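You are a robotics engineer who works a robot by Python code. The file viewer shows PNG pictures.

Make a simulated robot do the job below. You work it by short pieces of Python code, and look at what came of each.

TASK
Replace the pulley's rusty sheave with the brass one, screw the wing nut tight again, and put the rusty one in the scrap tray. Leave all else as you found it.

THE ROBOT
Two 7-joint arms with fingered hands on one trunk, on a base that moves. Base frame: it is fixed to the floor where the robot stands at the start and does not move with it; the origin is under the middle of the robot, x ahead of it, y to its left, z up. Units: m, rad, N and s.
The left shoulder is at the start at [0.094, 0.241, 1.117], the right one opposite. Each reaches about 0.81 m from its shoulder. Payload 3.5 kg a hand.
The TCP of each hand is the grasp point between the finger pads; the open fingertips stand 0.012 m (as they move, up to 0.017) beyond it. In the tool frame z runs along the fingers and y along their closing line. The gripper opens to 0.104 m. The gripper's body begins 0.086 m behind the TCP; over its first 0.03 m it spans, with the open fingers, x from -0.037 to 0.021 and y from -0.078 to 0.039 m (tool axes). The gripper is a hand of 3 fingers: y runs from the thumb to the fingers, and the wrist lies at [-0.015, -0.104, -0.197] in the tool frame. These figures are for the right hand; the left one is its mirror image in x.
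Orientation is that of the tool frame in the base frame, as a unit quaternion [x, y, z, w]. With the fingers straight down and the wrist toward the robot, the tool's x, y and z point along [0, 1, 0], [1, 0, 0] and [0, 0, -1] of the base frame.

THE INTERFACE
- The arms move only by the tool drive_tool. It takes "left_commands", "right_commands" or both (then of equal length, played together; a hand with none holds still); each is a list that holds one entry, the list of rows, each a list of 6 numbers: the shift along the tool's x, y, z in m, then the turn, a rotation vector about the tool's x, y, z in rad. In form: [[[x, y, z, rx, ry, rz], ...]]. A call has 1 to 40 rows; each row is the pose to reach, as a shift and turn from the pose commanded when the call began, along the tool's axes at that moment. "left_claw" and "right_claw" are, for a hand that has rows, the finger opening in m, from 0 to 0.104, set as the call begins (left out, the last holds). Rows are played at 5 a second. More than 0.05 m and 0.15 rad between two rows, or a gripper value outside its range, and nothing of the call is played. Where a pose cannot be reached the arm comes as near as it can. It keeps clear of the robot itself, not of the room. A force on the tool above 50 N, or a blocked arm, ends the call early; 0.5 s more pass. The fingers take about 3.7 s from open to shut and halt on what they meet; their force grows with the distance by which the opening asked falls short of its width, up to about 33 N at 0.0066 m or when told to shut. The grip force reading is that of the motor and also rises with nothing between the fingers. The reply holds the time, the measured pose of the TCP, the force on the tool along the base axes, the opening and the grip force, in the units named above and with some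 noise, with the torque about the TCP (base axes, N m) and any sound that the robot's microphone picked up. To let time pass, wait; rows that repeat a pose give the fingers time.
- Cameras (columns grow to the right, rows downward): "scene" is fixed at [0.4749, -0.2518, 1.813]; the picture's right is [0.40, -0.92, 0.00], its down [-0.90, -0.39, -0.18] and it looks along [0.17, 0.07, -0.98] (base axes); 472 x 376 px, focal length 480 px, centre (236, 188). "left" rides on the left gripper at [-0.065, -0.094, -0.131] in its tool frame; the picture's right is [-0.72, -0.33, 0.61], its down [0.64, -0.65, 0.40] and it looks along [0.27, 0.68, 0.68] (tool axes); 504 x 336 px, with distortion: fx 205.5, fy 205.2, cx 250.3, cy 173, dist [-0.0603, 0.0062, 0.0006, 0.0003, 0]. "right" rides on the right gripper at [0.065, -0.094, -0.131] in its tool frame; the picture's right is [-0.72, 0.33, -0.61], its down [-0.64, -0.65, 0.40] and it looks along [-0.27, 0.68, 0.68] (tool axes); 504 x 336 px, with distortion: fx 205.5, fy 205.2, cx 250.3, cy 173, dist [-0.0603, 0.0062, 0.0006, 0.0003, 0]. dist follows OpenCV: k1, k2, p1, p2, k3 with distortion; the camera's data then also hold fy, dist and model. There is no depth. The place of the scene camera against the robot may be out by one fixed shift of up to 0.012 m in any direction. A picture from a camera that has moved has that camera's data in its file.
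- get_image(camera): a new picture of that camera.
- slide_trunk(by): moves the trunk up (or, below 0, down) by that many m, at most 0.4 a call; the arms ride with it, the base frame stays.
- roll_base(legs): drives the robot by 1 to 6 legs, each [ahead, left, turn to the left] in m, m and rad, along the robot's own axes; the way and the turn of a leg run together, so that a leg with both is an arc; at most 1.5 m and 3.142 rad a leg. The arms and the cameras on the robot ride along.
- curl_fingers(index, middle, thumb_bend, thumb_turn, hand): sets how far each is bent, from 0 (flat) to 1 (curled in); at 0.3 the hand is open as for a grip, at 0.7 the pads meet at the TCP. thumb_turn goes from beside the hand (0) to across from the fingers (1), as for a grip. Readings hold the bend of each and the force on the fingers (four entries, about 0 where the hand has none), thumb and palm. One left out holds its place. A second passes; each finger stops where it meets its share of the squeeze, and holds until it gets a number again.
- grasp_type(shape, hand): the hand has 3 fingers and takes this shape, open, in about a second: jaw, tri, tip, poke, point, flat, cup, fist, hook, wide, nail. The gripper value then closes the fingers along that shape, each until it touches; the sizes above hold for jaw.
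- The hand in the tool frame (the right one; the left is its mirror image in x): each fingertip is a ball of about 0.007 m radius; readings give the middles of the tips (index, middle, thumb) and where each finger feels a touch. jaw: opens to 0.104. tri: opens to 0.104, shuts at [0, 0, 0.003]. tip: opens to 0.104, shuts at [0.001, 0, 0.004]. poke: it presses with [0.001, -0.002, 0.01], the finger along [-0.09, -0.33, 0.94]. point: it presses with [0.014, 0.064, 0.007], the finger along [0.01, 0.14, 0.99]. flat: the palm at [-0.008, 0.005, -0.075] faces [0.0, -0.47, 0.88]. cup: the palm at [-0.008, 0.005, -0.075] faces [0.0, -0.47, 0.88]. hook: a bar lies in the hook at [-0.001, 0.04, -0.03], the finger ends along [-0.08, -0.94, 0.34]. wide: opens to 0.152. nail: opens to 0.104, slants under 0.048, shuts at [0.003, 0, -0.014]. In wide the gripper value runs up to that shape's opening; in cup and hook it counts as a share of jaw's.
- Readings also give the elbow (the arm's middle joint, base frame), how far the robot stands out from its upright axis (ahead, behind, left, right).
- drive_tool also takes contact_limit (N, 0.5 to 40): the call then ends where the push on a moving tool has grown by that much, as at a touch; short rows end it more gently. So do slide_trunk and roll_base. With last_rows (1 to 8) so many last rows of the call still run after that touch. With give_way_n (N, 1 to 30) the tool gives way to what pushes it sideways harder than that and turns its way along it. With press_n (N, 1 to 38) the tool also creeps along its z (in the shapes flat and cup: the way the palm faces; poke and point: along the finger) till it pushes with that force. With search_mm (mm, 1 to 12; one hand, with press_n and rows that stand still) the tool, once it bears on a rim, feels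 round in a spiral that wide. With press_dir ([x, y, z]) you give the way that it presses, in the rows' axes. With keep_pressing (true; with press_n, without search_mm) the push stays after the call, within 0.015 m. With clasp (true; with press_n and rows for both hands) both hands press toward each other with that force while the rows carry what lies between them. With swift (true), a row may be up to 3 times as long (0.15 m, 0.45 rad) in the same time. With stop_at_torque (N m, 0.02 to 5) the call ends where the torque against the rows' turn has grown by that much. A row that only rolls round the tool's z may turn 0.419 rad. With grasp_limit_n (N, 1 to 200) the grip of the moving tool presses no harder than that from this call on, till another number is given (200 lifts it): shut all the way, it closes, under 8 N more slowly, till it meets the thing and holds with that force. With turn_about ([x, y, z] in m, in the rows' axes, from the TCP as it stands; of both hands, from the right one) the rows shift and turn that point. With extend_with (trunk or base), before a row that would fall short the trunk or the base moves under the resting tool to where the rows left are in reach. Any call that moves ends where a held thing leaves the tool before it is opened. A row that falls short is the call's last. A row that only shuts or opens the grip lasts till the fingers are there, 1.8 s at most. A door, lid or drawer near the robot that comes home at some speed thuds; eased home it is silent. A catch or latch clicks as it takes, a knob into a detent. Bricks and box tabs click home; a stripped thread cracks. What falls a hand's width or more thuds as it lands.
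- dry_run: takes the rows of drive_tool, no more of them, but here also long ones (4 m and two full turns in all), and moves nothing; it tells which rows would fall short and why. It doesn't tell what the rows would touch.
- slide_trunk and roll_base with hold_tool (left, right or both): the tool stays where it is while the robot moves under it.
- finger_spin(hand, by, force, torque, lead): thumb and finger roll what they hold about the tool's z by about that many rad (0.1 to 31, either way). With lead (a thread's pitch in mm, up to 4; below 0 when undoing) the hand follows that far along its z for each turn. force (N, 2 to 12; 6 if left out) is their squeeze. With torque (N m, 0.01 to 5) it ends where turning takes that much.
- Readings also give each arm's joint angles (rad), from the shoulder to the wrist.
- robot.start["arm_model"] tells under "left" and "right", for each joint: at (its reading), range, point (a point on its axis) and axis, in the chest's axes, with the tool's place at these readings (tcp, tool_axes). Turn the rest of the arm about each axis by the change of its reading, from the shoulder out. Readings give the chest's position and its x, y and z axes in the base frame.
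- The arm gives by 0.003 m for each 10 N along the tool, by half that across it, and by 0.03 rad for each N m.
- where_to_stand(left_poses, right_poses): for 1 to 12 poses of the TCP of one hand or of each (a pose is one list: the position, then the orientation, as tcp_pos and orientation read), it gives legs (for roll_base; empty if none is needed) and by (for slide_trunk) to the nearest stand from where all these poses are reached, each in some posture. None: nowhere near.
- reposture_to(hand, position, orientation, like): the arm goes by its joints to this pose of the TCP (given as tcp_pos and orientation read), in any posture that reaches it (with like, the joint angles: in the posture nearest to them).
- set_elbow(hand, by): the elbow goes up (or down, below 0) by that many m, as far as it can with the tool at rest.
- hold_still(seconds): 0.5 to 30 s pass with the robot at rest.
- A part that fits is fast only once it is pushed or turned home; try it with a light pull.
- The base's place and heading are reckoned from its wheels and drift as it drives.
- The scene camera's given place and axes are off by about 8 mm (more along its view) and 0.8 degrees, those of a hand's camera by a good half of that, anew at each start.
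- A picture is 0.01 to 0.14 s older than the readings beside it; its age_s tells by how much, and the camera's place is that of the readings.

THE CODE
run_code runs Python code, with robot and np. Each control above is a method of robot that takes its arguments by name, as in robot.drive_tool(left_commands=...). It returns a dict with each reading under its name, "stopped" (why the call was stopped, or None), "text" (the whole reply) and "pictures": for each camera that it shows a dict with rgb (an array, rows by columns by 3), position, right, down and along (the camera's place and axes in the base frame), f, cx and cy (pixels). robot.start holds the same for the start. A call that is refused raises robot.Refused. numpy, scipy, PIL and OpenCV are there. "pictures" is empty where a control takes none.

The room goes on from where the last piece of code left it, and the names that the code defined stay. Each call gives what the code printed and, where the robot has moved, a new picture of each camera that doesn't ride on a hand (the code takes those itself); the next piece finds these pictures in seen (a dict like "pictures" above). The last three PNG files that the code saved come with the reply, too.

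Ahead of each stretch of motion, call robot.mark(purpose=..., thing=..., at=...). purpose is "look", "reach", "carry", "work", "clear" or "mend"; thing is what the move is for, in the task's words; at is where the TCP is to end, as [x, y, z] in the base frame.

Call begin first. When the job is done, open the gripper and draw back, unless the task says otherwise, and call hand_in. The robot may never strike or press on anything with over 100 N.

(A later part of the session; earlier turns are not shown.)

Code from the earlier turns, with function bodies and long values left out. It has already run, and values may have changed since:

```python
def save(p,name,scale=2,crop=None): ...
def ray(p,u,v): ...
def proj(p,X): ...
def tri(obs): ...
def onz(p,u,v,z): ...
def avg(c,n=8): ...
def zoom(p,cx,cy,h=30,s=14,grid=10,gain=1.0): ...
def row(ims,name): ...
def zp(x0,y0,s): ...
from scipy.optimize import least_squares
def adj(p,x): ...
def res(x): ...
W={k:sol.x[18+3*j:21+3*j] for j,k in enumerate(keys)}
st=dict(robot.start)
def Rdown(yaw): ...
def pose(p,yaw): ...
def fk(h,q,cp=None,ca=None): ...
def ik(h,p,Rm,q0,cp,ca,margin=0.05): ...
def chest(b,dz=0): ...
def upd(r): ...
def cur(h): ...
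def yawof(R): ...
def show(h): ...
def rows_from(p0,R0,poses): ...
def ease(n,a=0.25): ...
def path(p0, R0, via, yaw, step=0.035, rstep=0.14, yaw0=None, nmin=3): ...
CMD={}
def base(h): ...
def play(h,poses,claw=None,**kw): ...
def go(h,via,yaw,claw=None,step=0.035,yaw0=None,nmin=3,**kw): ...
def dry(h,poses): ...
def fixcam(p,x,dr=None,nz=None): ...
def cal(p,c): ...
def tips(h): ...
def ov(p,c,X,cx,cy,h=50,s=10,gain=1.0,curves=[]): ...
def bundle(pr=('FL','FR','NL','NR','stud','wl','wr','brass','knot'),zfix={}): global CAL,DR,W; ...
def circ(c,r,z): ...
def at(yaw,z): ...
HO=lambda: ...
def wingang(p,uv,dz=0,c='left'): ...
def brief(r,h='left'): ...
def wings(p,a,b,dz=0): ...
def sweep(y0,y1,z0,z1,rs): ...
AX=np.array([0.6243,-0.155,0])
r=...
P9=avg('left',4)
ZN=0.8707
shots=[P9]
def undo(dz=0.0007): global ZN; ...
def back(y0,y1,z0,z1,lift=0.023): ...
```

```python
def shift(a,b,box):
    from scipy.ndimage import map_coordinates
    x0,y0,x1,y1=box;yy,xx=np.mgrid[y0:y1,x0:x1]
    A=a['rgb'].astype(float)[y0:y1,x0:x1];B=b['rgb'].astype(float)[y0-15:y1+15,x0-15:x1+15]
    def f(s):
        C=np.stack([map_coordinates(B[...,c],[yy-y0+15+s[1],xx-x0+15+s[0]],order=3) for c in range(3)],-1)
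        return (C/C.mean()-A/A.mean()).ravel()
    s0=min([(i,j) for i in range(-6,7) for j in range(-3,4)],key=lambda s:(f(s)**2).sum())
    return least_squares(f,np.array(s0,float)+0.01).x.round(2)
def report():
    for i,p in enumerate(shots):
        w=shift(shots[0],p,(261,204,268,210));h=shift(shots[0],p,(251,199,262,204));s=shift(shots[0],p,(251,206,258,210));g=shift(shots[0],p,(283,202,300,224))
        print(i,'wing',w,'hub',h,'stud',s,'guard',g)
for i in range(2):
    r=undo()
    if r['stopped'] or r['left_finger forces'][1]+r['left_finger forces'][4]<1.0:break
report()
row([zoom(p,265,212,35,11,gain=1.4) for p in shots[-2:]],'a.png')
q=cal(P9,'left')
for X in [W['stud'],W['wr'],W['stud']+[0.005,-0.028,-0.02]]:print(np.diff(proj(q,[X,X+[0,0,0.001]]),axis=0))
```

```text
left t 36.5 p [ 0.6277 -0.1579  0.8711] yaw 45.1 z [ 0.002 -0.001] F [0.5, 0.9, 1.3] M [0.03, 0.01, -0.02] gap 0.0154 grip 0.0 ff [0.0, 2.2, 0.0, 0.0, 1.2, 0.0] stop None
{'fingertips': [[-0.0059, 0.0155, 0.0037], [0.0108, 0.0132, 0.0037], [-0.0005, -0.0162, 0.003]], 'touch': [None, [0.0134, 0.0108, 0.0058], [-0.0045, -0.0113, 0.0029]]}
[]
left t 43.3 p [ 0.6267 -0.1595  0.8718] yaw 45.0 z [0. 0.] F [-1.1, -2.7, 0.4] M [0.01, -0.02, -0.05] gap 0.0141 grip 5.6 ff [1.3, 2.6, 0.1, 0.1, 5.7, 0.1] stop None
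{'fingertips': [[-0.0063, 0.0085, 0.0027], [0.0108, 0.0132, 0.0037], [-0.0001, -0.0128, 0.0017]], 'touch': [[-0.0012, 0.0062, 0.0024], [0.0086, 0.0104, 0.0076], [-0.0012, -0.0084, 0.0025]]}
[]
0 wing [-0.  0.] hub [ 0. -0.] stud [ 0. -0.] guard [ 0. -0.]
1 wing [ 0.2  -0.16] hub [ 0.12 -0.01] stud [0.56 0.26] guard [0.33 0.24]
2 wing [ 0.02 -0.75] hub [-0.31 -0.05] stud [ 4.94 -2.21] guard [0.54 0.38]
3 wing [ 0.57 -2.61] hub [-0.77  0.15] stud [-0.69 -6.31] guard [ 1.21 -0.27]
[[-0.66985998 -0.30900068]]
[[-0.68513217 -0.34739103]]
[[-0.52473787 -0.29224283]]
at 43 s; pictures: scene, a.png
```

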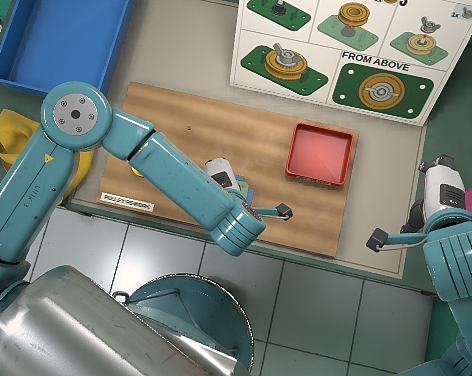

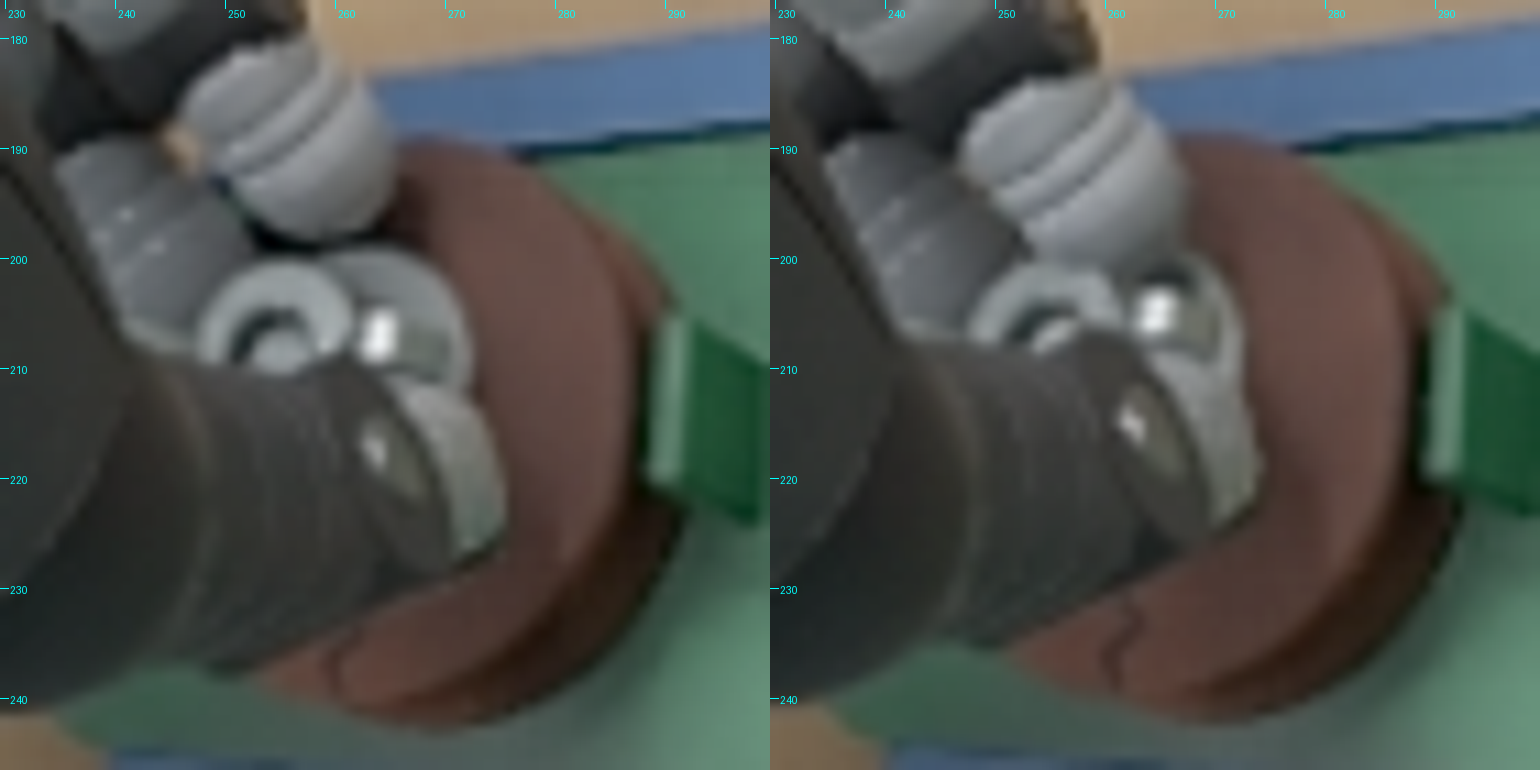

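```python
def undo(dz=0.0007,pic=None):
    global ZN,PB
    robot.mark(purpose='work',thing='wing nut',at=[float(v) for v in at(45,ZN+dz)[0]])
    first=[at(43.5,ZN)] if st['left_grip_force']>1 else []
    r=play('left',first+back(45,-155,ZN,ZN),claw=0.021)
    PB=avg('left',4)
    if r['stopped'] or max(r['left_finger forces'])>2: brief(r);return None
    r=play('left',sweep(-155,45,ZN,ZN+dz,0.30),claw=0.017);ZN+=dz
    brief(r);shots.append(avg('left',5));return r
r=undo()
report()
row([zoom(p,265,212,35,11,gain=1.4) for p in [PB,shots[-1]]],'a.png')
```

```text
left t 47.2 p [ 0.6233 -0.15    0.8724] yaw -154.8 z [-0.006  0.002] F [-0.5, 0.2, -0.3] M [0.0, 0.02, -0.01] gap 0.023 grip 0.1 ff [0.0, 0.0, 0.0, 0.0, 0.0, 0.0] stop None
left t 50.8 p [ 0.6278 -0.1574  0.8732] yaw 45.0 z [-0.001 -0.002] F [1.3, -0.2, -1.2] M [-0.03, 0.0, -0.05] gap 0.0167 grip 0.3 ff [0.0, 1.4, 0.0, 0.0, 1.1, 0.0] stop None
{'fingertips': [[-0.006, 0.0147, 0.0036], [0.011, 0.0161, 0.0044], [-0.0002, -0.0159, 0.0033]], 'touch': [None, [0.0148, 0.0124, 0.0048], [-0.0025, -0.0112, 0.0024]]}
[]
0 wing [-0.  0.] hub [ 0. -0.] stud [ 0. -0.] guard [ 0. -0.]
1 wing [ 0.2  -0.16] hub [ 0.12 -0.01] stud [0.56 0.26] guard [0.33 0.24]
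2 wing [ 0.02 -0.75] hub [-0.31 -0.05] stud [ 4.94 -2.21] guard [0.54 0.38]
3 wing [ 0.57 -2.61] hub [-0.77  0.15] stud [-0.69 -6.31] guard [ 1.21 -0.27]
4 wing [1.67 0.22] hub [1.39 0.  ] stud [ 6.64 -1.4 ] guard [2.76 0.73]
at 51 s; pictures: scene, a.png
```

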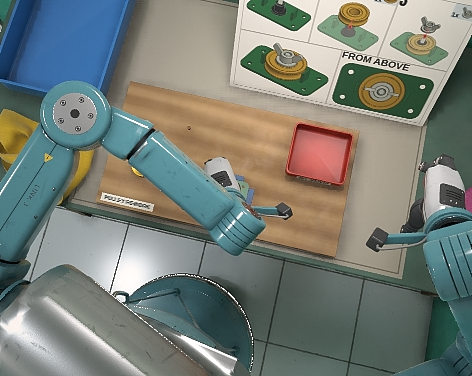

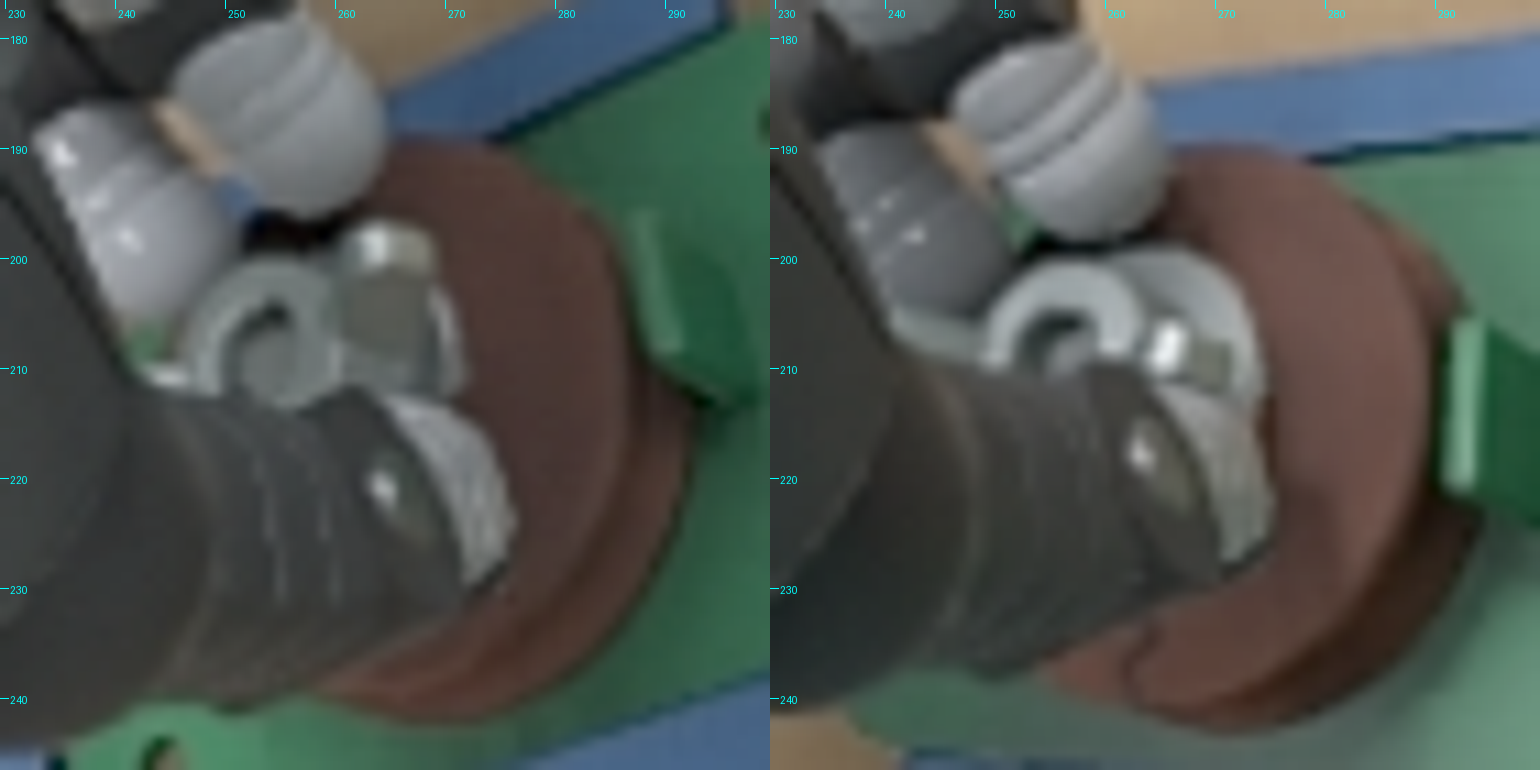

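```python
for i in range(3):
    r=undo(0.00055)
    if r is None or r['stopped'] or r['left_finger forces'][1]+r['left_finger forces'][4]<1.2 or r['left_grip_force']>2:break
report()
row([zoom(p,265,212,35,11,gain=1.4) for p in [PB,shots[-1]]],'a.png')
```

```text
left t 54.4 p [ 0.6211 -0.149   0.8737] yaw -154.7 z [ 0.003 -0.002] F [0.5, 0.3, -0.4] M [-0.02, 0.01, 0.02] gap 0.0195 grip 0.2 ff [0.0, 0.0, 0.0, 0.1, 0.0, 0.0] stop None
left t 57.8 p [ 0.6272 -0.1574  0.8748] yaw 45.1 z [-0.001 -0.002] F [1.5, -1.4, -0.1] M [0.01, -0.04, -0.08] gap 0.0164 grip 0.6 ff [0.1, 2.1, 0.0, 0.0, 0.2, 0.0] stop None
{'fingertips': [[-0.0064, 0.0135, 0.004], [0.0114, 0.0149, 0.0038], [-0.0008, -0.0154, 0.0038]], 'touch': [None, [0.0142, 0.011, 0.004], None]}
[]
left t 61.2 p [ 0.6223 -0.1476  0.8747] yaw -154.9 z [-0.005  0.003] F [-0.1, 0.2, -0.2] M [-0.01, -0.02, -0.02] gap 0.022 grip 0.0 ff [0.0, 0.1, 0.0, 0.0, 0.0, 0.0] stop None
left t 64.8 p [ 0.6258 -0.1586  0.8729] yaw 45.0 z [ 0.002 -0.001] F [-0.2, -0.4, 1.1] M [-0.01, -0.01, -0.07] gap 0.0163 grip 3.0 ff [0.0, 2.4, 0.1, 0.1, 2.3, 0.0] stop None
{'fingertips': [[-0.0052, 0.013, 0.0029], [0.0096, 0.0146, 0.0038], [-0.0004, -0.0145, 0.0018]], 'touch': [None, [0.0109, 0.011, 0.0066], [-0.0017, -0.009, 0.0021]]}
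[]
0 wing [-0.  0.] hub [ 0. -0.] stud [ 0. -0.] guard [ 0. -0.]
1 wing [ 0.2  -0.16] hub [ 0.12 -0.01] stud [0.56 0.26] guard [0.33 0.24]
2 wing [ 0.02 -0.75] hub [-0.31 -0.05] stud [ 4.94 -2.21] guard [0.54 0.38]
3 wing [ 0.57 -2.61] hub [-0.77  0.15] stud [-0.69 -6.31] guard [ 1.21 -0.27]
4 wing [1.67 0.22] hub [1.39 0.  ] stud [ 6.64 -1.4 ] guard [2.76 0.73]
5 wing [ 1.26 -1.79] hub [ 0.53 -0.73] stud [ 6.12 -2.44] guard [ 2.6  -0.32]
6 wing [ 0.15 -1.77] hub [-0.53 -0.54] stud [ 4.82 -2.06] guard [1.97 0.14]
at 65 s; pictures: scene, a.png
```

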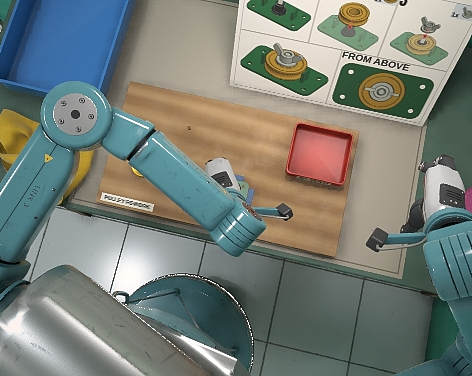

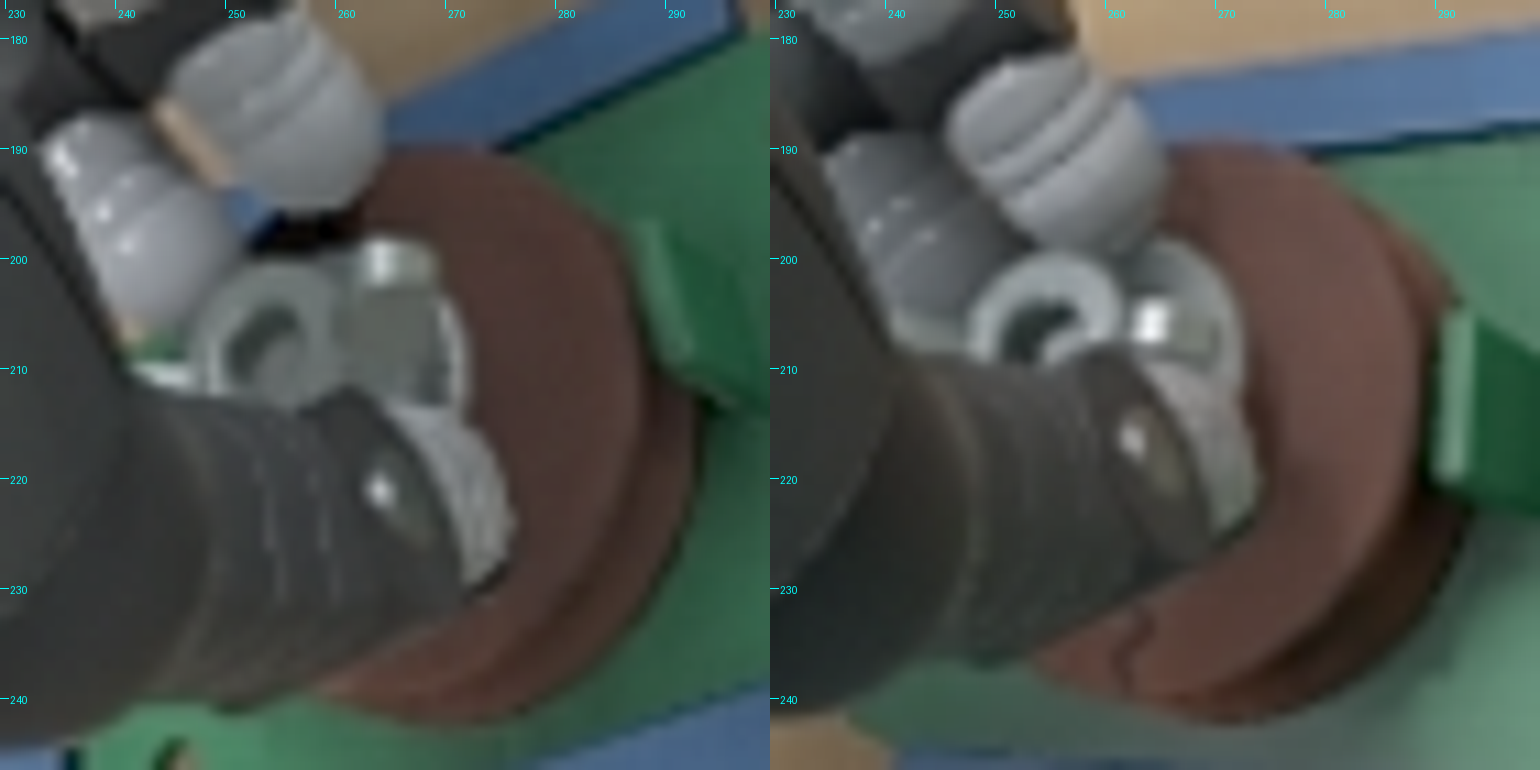

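```python
def report(n=4):
    for i,p in list(enumerate(shots))[-n:]:
        w=shift(shots[0],p,(261,204,268,210));h=shift(shots[0],p,(251,199,262,204));g=shift(shots[0],p,(283,202,300,224))
        dz=(p['position'][2]-shots[0]['position'][2])*1000
        print(i,'wing',w,'hub',h,'guard',g,'rise mm',[round(0.6+(g[0]*1.12-a[0]+dz*.088)/.67,1) for a in(w,h)])
for i in range(2):
    r=undo(0.000625)
    if r is None or r['stopped'] or r['left_finger forces'][1]+r['left_finger forces'][4]<1.2 or r['left_grip_force']>2:break
report()
row([zoom(p,265,212,35,11,gain=1.4) for p in [PB,shots[-1]]],'a.png')
```

```text
left t 68.6 p [ 0.621  -0.1499  0.875 ] yaw -155.2 z [-0.004 -0.002] F [-1.1, -0.5, -0.3] M [0.03, -0.01, -0.01] gap 0.0182 grip 0.1 ff [0.0, 0.0, 0.0, 0.0, 0.1, 0.0] stop None
left t 71.9 p [ 0.6278 -0.1574  0.8743] yaw 45.1 z [0.004 0.   ] F [1.3, -0.1, 1.1] M [0.01, 0.01, -0.02] gap 0.0165 grip 1.3 ff [0.0, 2.0, 0.0, 0.1, 0.9, 0.0] stop None
{'fingertips': [[-0.0064, 0.012, 0.0029], [0.0113, 0.0165, 0.0035], [0.0001, -0.0148, 0.0031]], 'touch': [None, [0.0139, 0.0105, 0.0037], [-0.0036, -0.0098, 0.0034]]}
[]
left t 75.8 p [ 0.6217 -0.1487  0.8759] yaw -155.0 z [-0.003 -0.001] F [0.3, 0.6, -0.1] M [-0.01, -0.02, -0.02] gap 0.0181 grip 0.1 ff [0.1, 0.0, 0.0, 0.0, 0.0, 0.0] stop None
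left t 79.2 p [ 0.6278 -0.1585  0.8744] yaw 45.2 z [-0.002 -0.004] F [0.1, -0.2, 0.1] M [0.0, 0.0, -0.03] gap 0.0149 grip 0.0 ff [0.0, 0.1, 0.1, 0.0, 0.0, 0.1] stop None
{'fingertips': [[-0.0066, 0.015, 0.0043], [0.0107, 0.0169, 0.0036], [0.0004, -0.0174, 0.0037]]}
[]
5 wing [ 1.26 -1.79] hub [ 0.53 -0.73] guard [ 2.6  -0.32] rise mm [np.float64(3.7), np.float64(4.8)]
6 wing [ 0.15 -1.77] hub [-0.53 -0.54] guard [1.97 0.14] rise mm [np.float64(4.3), np.float64(5.3)]
7 wing [ 0.07 -0.82] hub [-0.27 -0.47] guard [2.39 0.5 ] rise mm [np.float64(5.1), np.float64(5.6)]
8 wing [ 0.92 -1.92] hub [ 0.45 -0.45] guard [2.91 0.43] rise mm [np.float64(4.9), np.float64(5.6)]
at 79 s; pictures: scene, a.png
```

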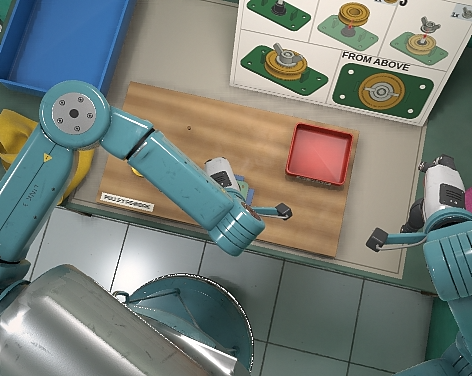

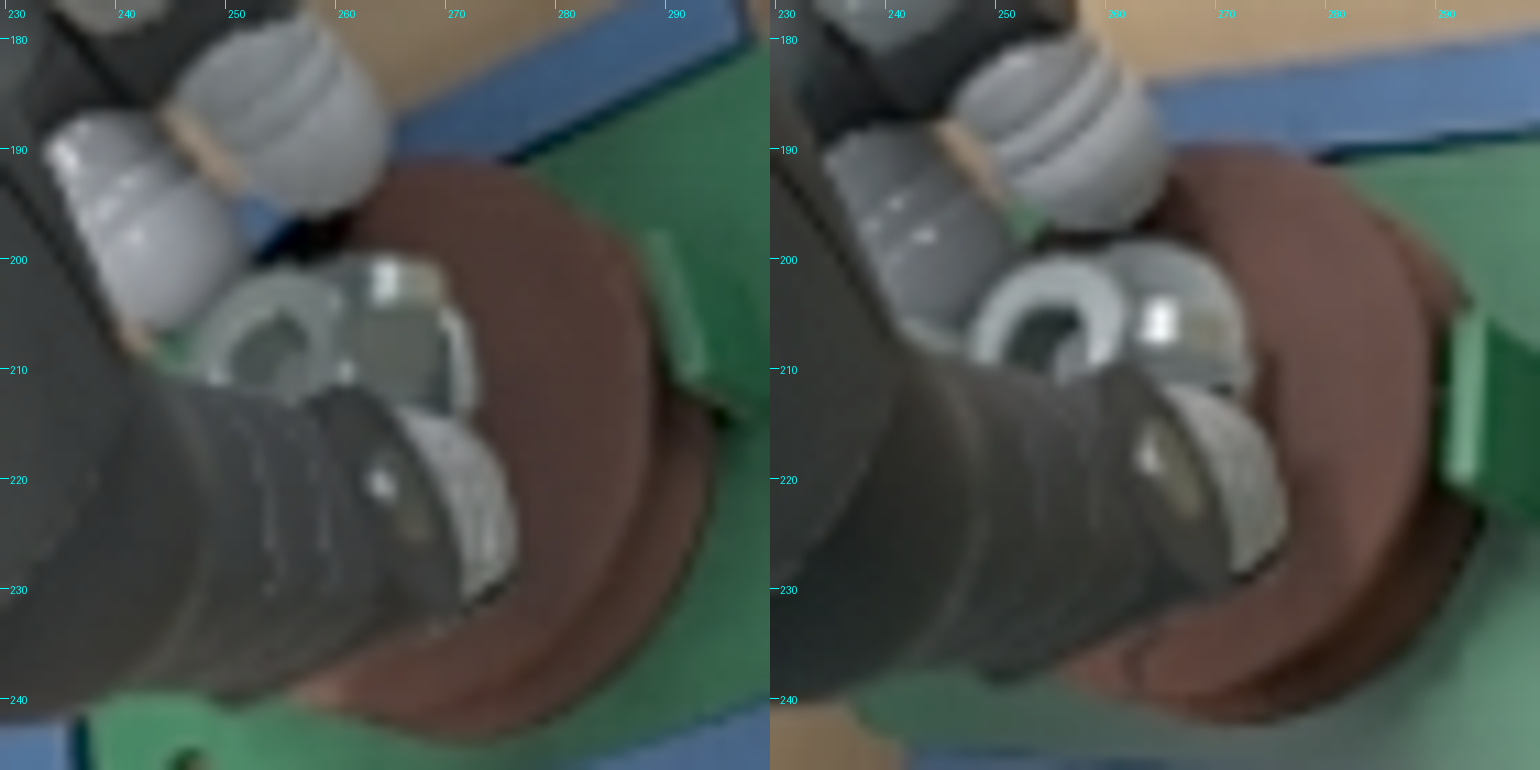

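```python
robot.mark(purpose='reach',thing='wing nut',at=[0.625,-0.157,0.875])
pz=[]
for y,o in [(39,0.004),(31,0.003),(23,0.002),(18,0.002),(18,0.002),(18,0.002),(18,0.002)]:
    OFF=np.array([o,0,0]);pz.append(at(y,0.8752))
r=play('left',pz,claw=0.0,grasp_limit_n=8);brief(r)
PG=avg('left',5)
row([zoom(p,265,212,35,11,gain=1.4) for p in [shots[-1],PG]],'a.png')
```

```text
left t 80.7 p [ 0.6247 -0.1578  0.8758] yaw 17.7 z [ 0.002 -0.004] F [1.5, -2.6, 1.6] M [0.04, -0.11, 0.0] gap 0.0074 grip 8.0 ff [8.2, 2.8, 0.1, 0.0, 8.6, 0.0] stop None
{'mean force': [0.76, -2.6, 1.89], 'fingertips': [[-0.0058, 0.0116, 0.0037], [0.0104, 0.0117, 0.0045], [-0.0028, -0.0131, 0.0031]], 'touch': [[-0.0015, 0.0111, 0.0095], [0.0091, 0.0075, 0.0056], [-0.0013, -0.0074, 0.0033]]}
[]
at 81 s; pictures: scene, a.png
```

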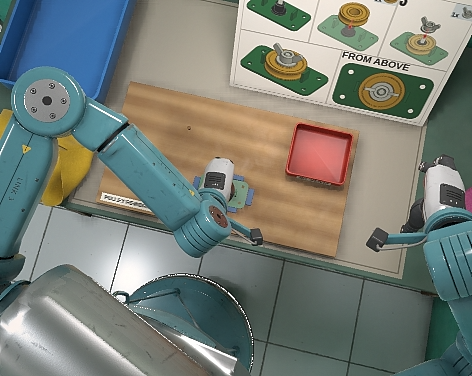

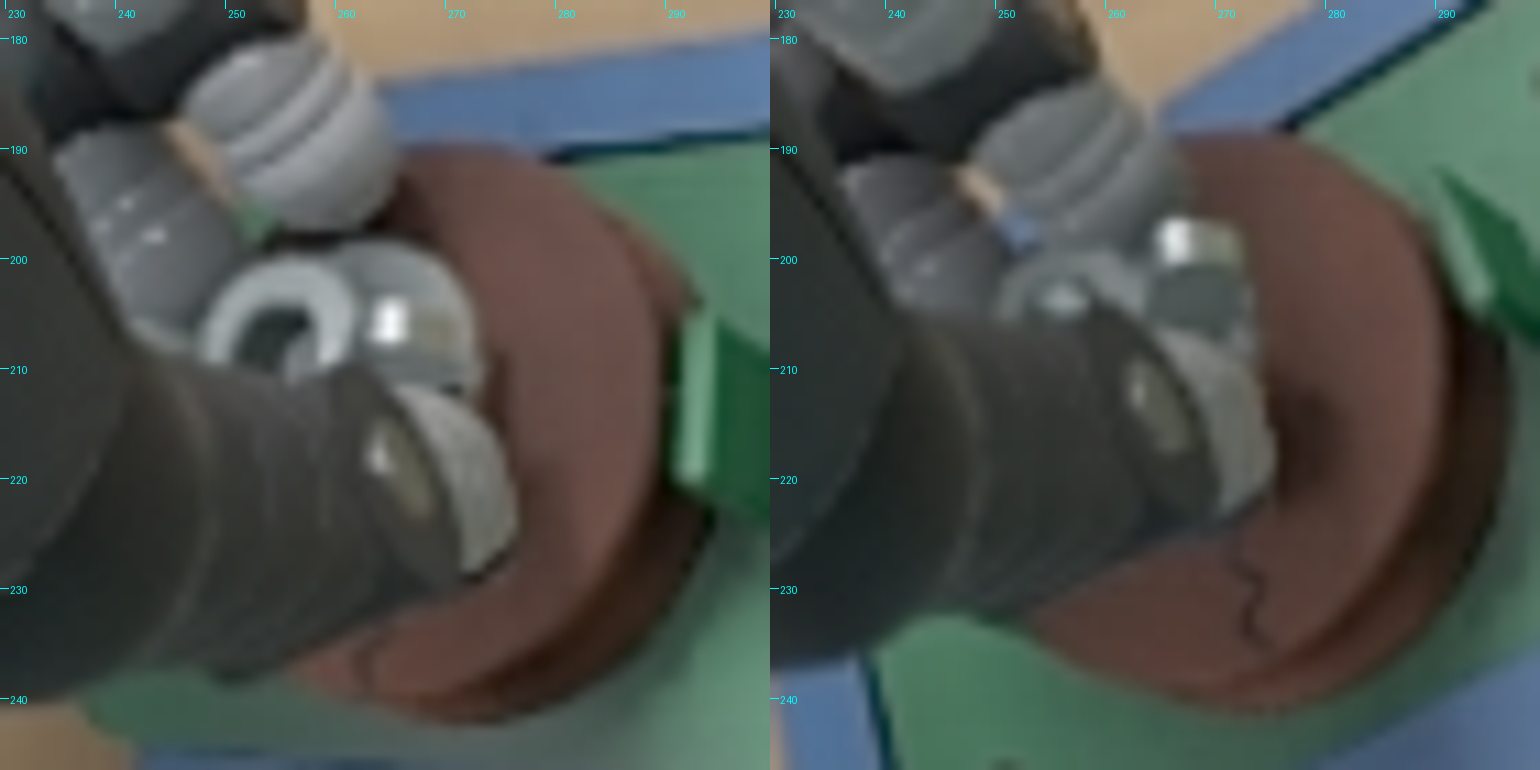

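```python
robot.mark(purpose='carry',thing='wing nut',at=[0.625,-0.157,0.90])
r=play('left',[at(18,z) for z in [0.8765,0.878,0.8795]]);brief(r)
PH=avg('left',5)
print('nut',shift(PG,PH,(262,194,274,206)),'guard',shift(PG,PH,(286,192,302,212)))
row([zoom(p,275,205,45,9,gain=1.4) for p in [PG,PH]],'a.png')
```

```text
left t 81.6 p [ 0.6251 -0.156   0.8778] yaw 17.8 z [-0.004 -0.002] F [0.0, -1.1, -2.0] M [-0.02, 0.01, 0.02] gap 0.0067 grip 8.4 ff [4.4, 3.7, 0.0, 0.0, 8.4, 0.0] stop None
{'fingertips': [[-0.0065, 0.0101, 0.0036], [0.0116, 0.0126, 0.0041], [-0.0001, -0.0126, 0.0034]], 'touch': [[-0.0022, 0.0057, 0.0036], [0.0077, 0.009, 0.004], [0.0001, -0.0065, 0.0033]]}
[]
nut [-1.87  0.13] guard [-0.59  0.  ]
at 82 s; pictures: scene, a.png
```

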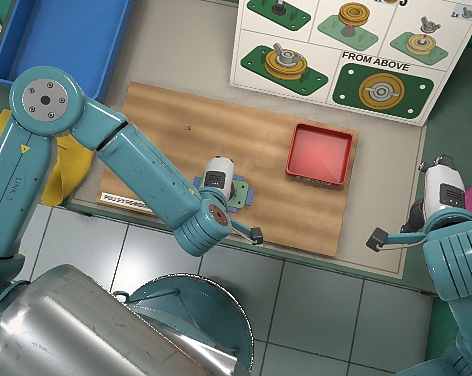

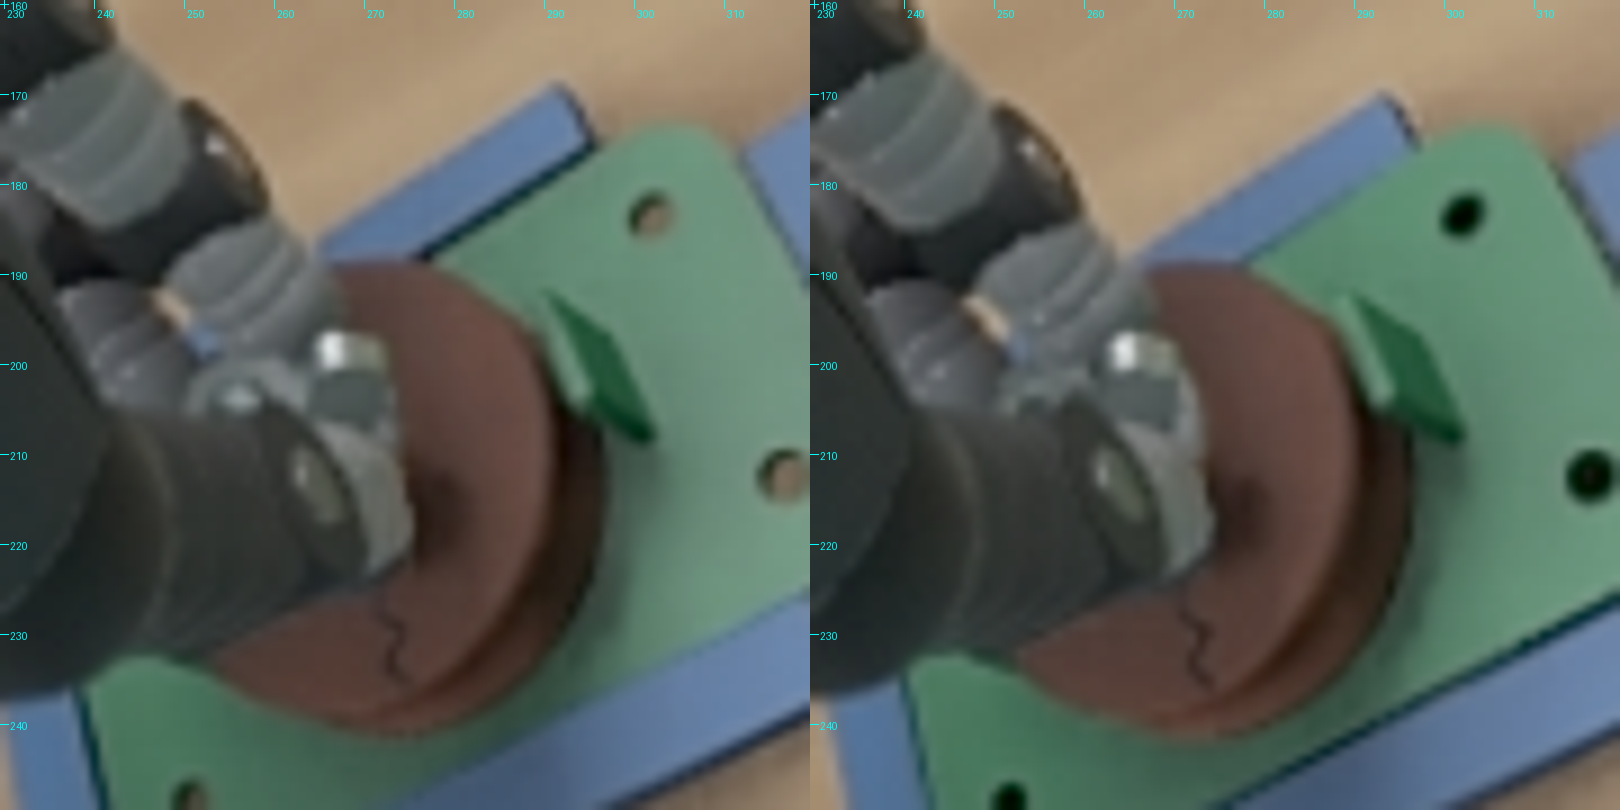

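```python
robot.mark(purpose='work',thing='wing nut',at=[0.626,-0.156,0.878])
OFF=np.array([0.0025,0,0])
r=play('left',[at(y,z) for y,z in [(19,0.8775),(24,0.876),(32,0.876),(40,0.8768),(46,0.8776),(48,0.878)]]);brief(r)
PI=avg('left',5)
row([zoom(p,278,210,45,9,gain=1.4) for p in [shots[-1],PI]],'a.png')
```

```text
left t 83.3 p [ 0.6273 -0.1568  0.878 ] yaw 47.7 z [ 0.006 -0.002] F [3.7, -4.3, 1.7] M [0.0, -0.05, -0.25] gap 0.0074 grip 7.2 ff [2.1, 11.1, 0.0, 0.1, 9.5, 0.0] stop None
{'fingertips': [[-0.0054, 0.0061, 0.0029], [0.0098, 0.0162, 0.0048], [0.0039, -0.0124, 0.0034]], 'touch': [[-0.0011, 0.0036, 0.0024], [0.0146, 0.013, 0.0054], [0.0013, -0.0072, 0.0026]]}
[]
at 83 s; pictures: scene, a.png
```

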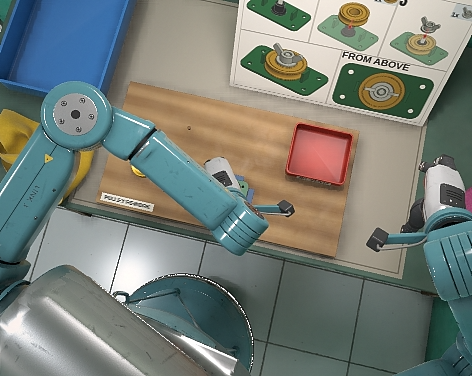

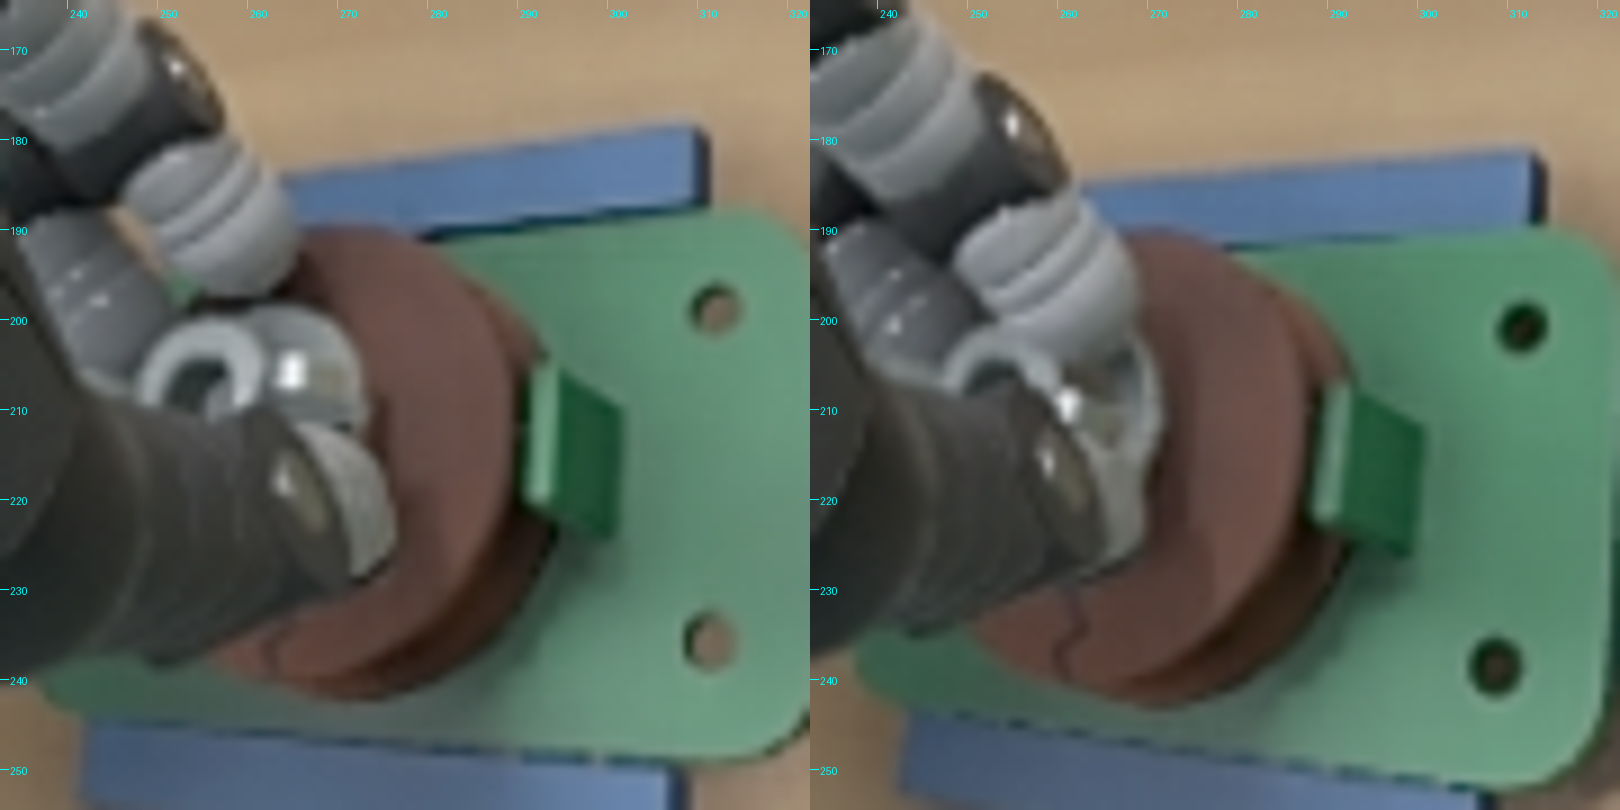

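```python
robot.mark(purpose='mend',thing='wing nut',at=[0.626,-0.157,0.875])
OFF=np.array([0.003,0,0])
r=play('left',[at(y,z) for y,z in [(43,0.8765),(36,0.8752),(30,0.8752)]],claw=0.026);brief(r)
PJ=avg('left',5)
def nutcv(c,top,th=None):
    cv=[circ(c,0.0083,top),circ(c,0.0043,top),circ(c,0.013,top-0.0105),circ(c,0.0245,0.8557)]
    return cv
row([zoom(PJ,275,210,45,9,gain=1.4),ov(PJ,'left',HO(),275,210,45,9,1.4,nutcv(AX,0.874))],'a.png')
```

```text
left t 84.4 p [ 0.6254 -0.1568  0.875 ] yaw 30.0 z [ 0.003 -0.002] F [-0.5, -0.7, 0.1] M [-0.03, 0.03, -0.01] gap 0.0259 grip 0.0 ff [0.0, 0.0, 0.0, 0.0, 0.0, 0.0] stop None
{'fingertips': [[-0.0076, 0.0183, 0.0031], [0.0111, 0.0222, 0.0038], [0.0027, -0.0207, 0.001]]}
[]
origin 230 165 9
at 84 s; pictures: scene, a.png
```

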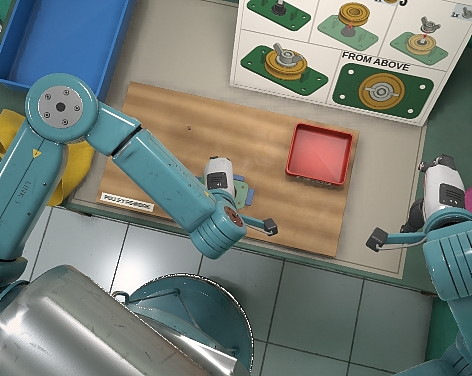

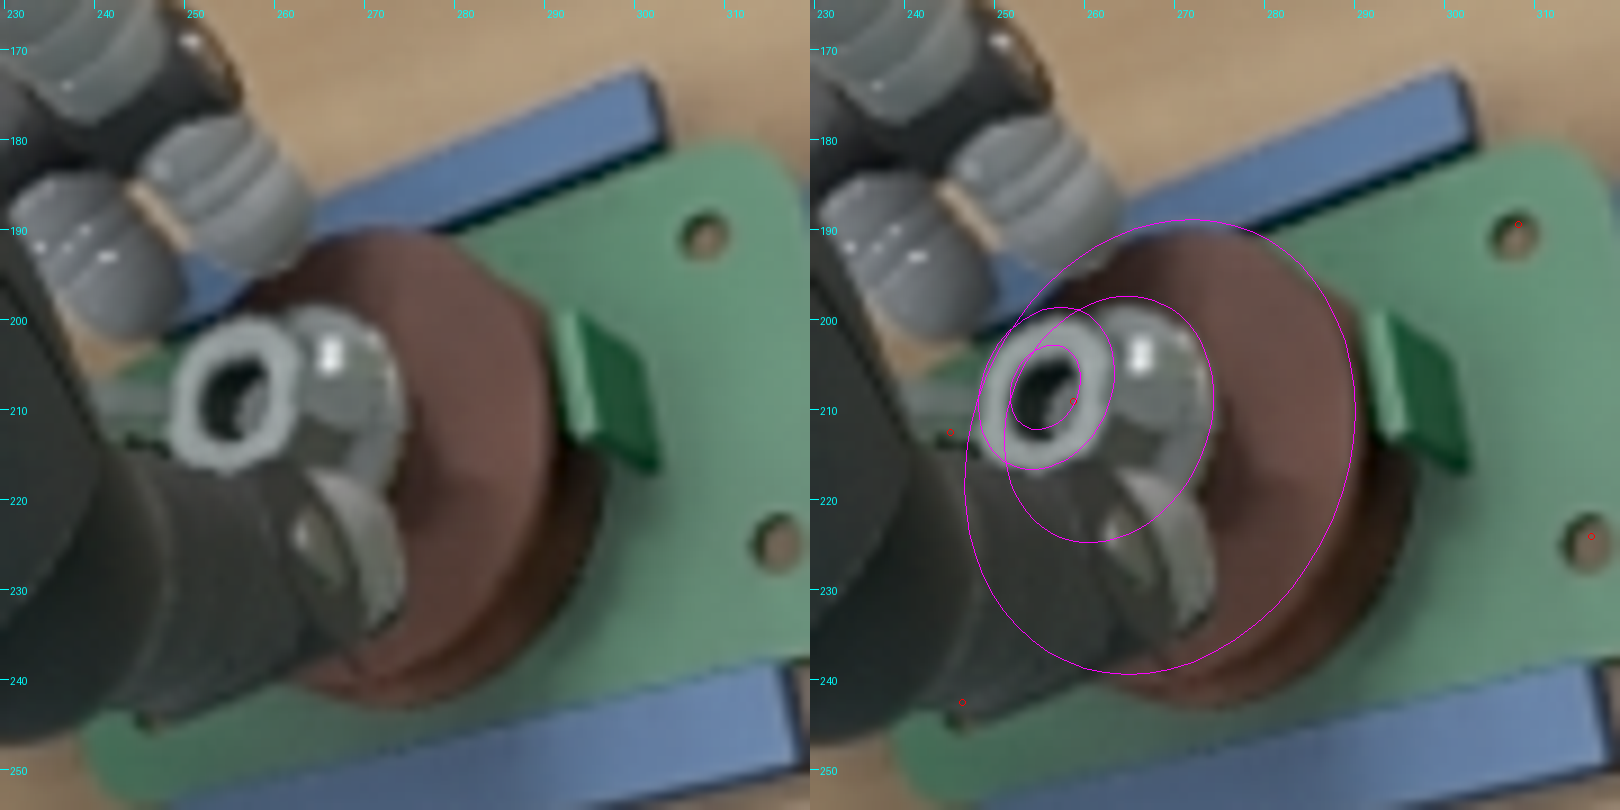

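```python
print(wingang(PJ,zp(230,165,9)(331,356),0.005))
robot.mark(purpose='mend',thing='wing nut',at=[0.624,-0.155,0.90])
OFF=np.array([0.0,0,0])
p0,_=CMD['left']
r=play('left',[(p0+[0,0,0.004],Rdown(26)),(p0+[0,0,0.014],Rdown(18)),at(10,0.898),at(5,0.902)])
r=upd(robot.grasp_type(shape='tip',hand='left'));show('left');brief(r);print(r['left_bend'])
PK=avg('left',5)
save(PK,'l.png',2)
ov(PK,'left',HO(),280,215,45,10,1.4,nutcv(AX,0.874)).save('a.png')
```

```text
(np.float64(-95.1), np.float64(0.0163))
left t 85.8 p [ 0.6243 -0.1556  0.9007] yaw 4.9 z [ 0.001 -0.001] F [-0.6, 0.7, -0.8] M [0.01, 0.01, 0.02] gap 0.0271 grip 0.1 ff [0.0, 0.1, 0.0, 0.0, 0.0, 0.1] stop None
left t 86.7 p [ 0.6241 -0.1556  0.9005] yaw 5.0 z [ 0.001 -0.001] F [0.1, 0.7, -0.4] M [-0.02, 0.02, 0.03] gap 0.1001 grip 0.0 ff [0.0, 0.0, 0.0, 0.0, 0.0, 0.0] stop None
{'fingertips': [[-0.0008, 0.0548, 0.0036], [0.009, -0.0042, -0.0431], [-0.0003, -0.0594, 0.0026]]}
[]
[0.32, 0.91, 0.33, 0.97]
origin 235 170 10
at 87 s; pictures: scene, l.png, a.png
```

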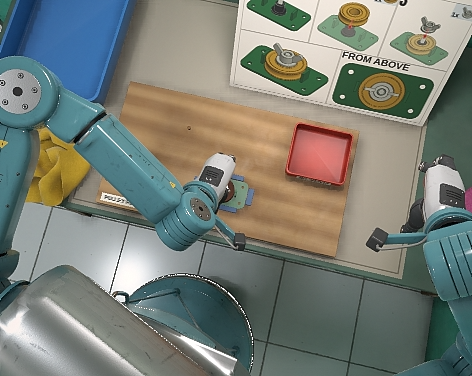

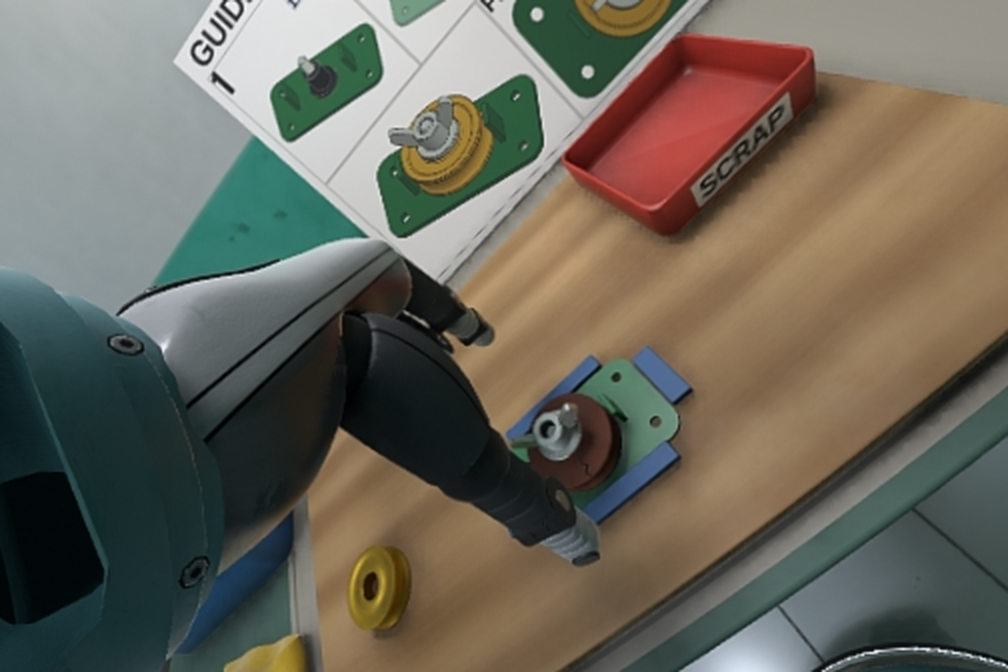

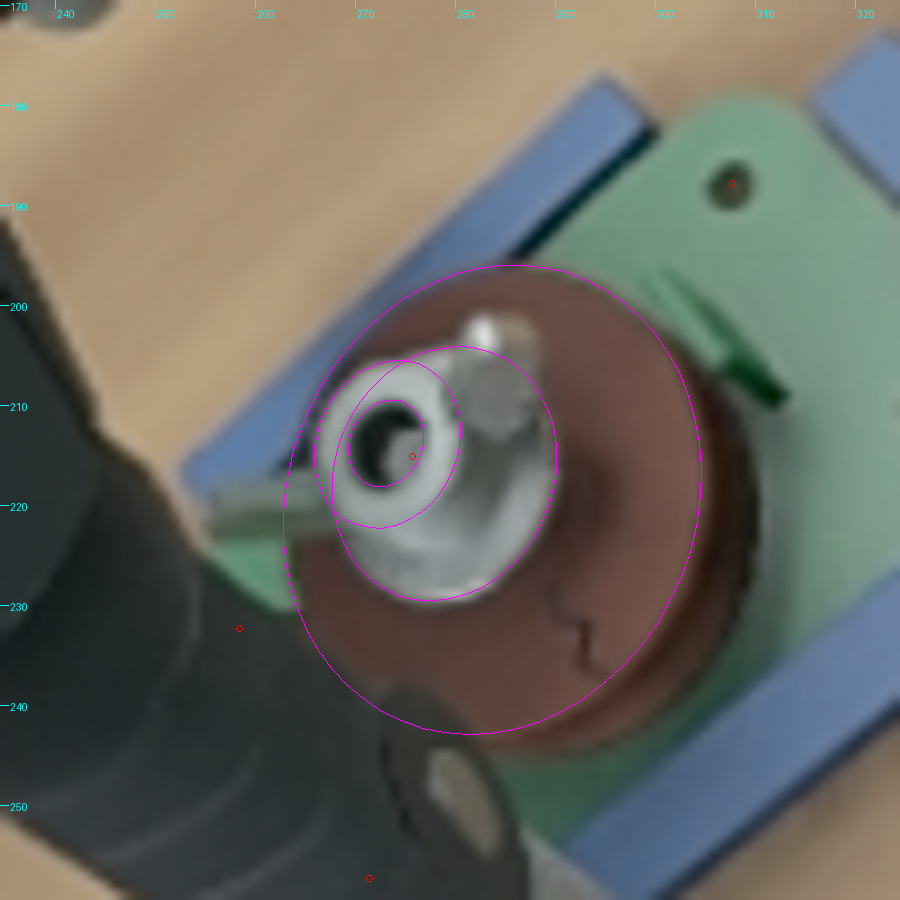

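```python
Z=zp(235,170,10)
print(wings(PK,Z(215,505),Z(483,332),0.005),wingang(PK,Z(483,332),0.005))
robot.mark(purpose='reach',thing='wing nut',at=[0.624,-0.155,0.875])
OFF=np.array([-0.0005,-0.0003,0])
YN=2
r=play('left',[at(5+(YN-5)*u,0.902+(0.8755-0.902)*u) for u in ease(11)],claw=0.022);brief(r)
PL=avg('left',5)
ov(PL,'left',np.vstack([HO(),tips('left')]),270,210,45,10,1.4,nutcv(AX,0.874)).save('a.png')
```

```text
(np.float64(89.3), np.float64(0.0324), array([ 0.6245, -0.1551,  0.8812])) (np.float64(-90.1), np.float64(0.0163))
left t 89.4 p [ 0.624  -0.1536  0.874 ] yaw 2.3 z [0.001 0.001] F [-0.4, 0.0, -0.4] M [0.04, 0.0, -0.02] gap 0.0212 grip 0.1 ff [0.0, 0.1, 0.0, 0.0, 0.1, 0.1] stop None
{'fingertips': [[0.0001, 0.0181, 0.0041], [0.0092, -0.0038, -0.047], [0.0003, -0.019, 0.0031]]}
[]
origin 225 165 10
at 89 s; pictures: scene, a.png
```

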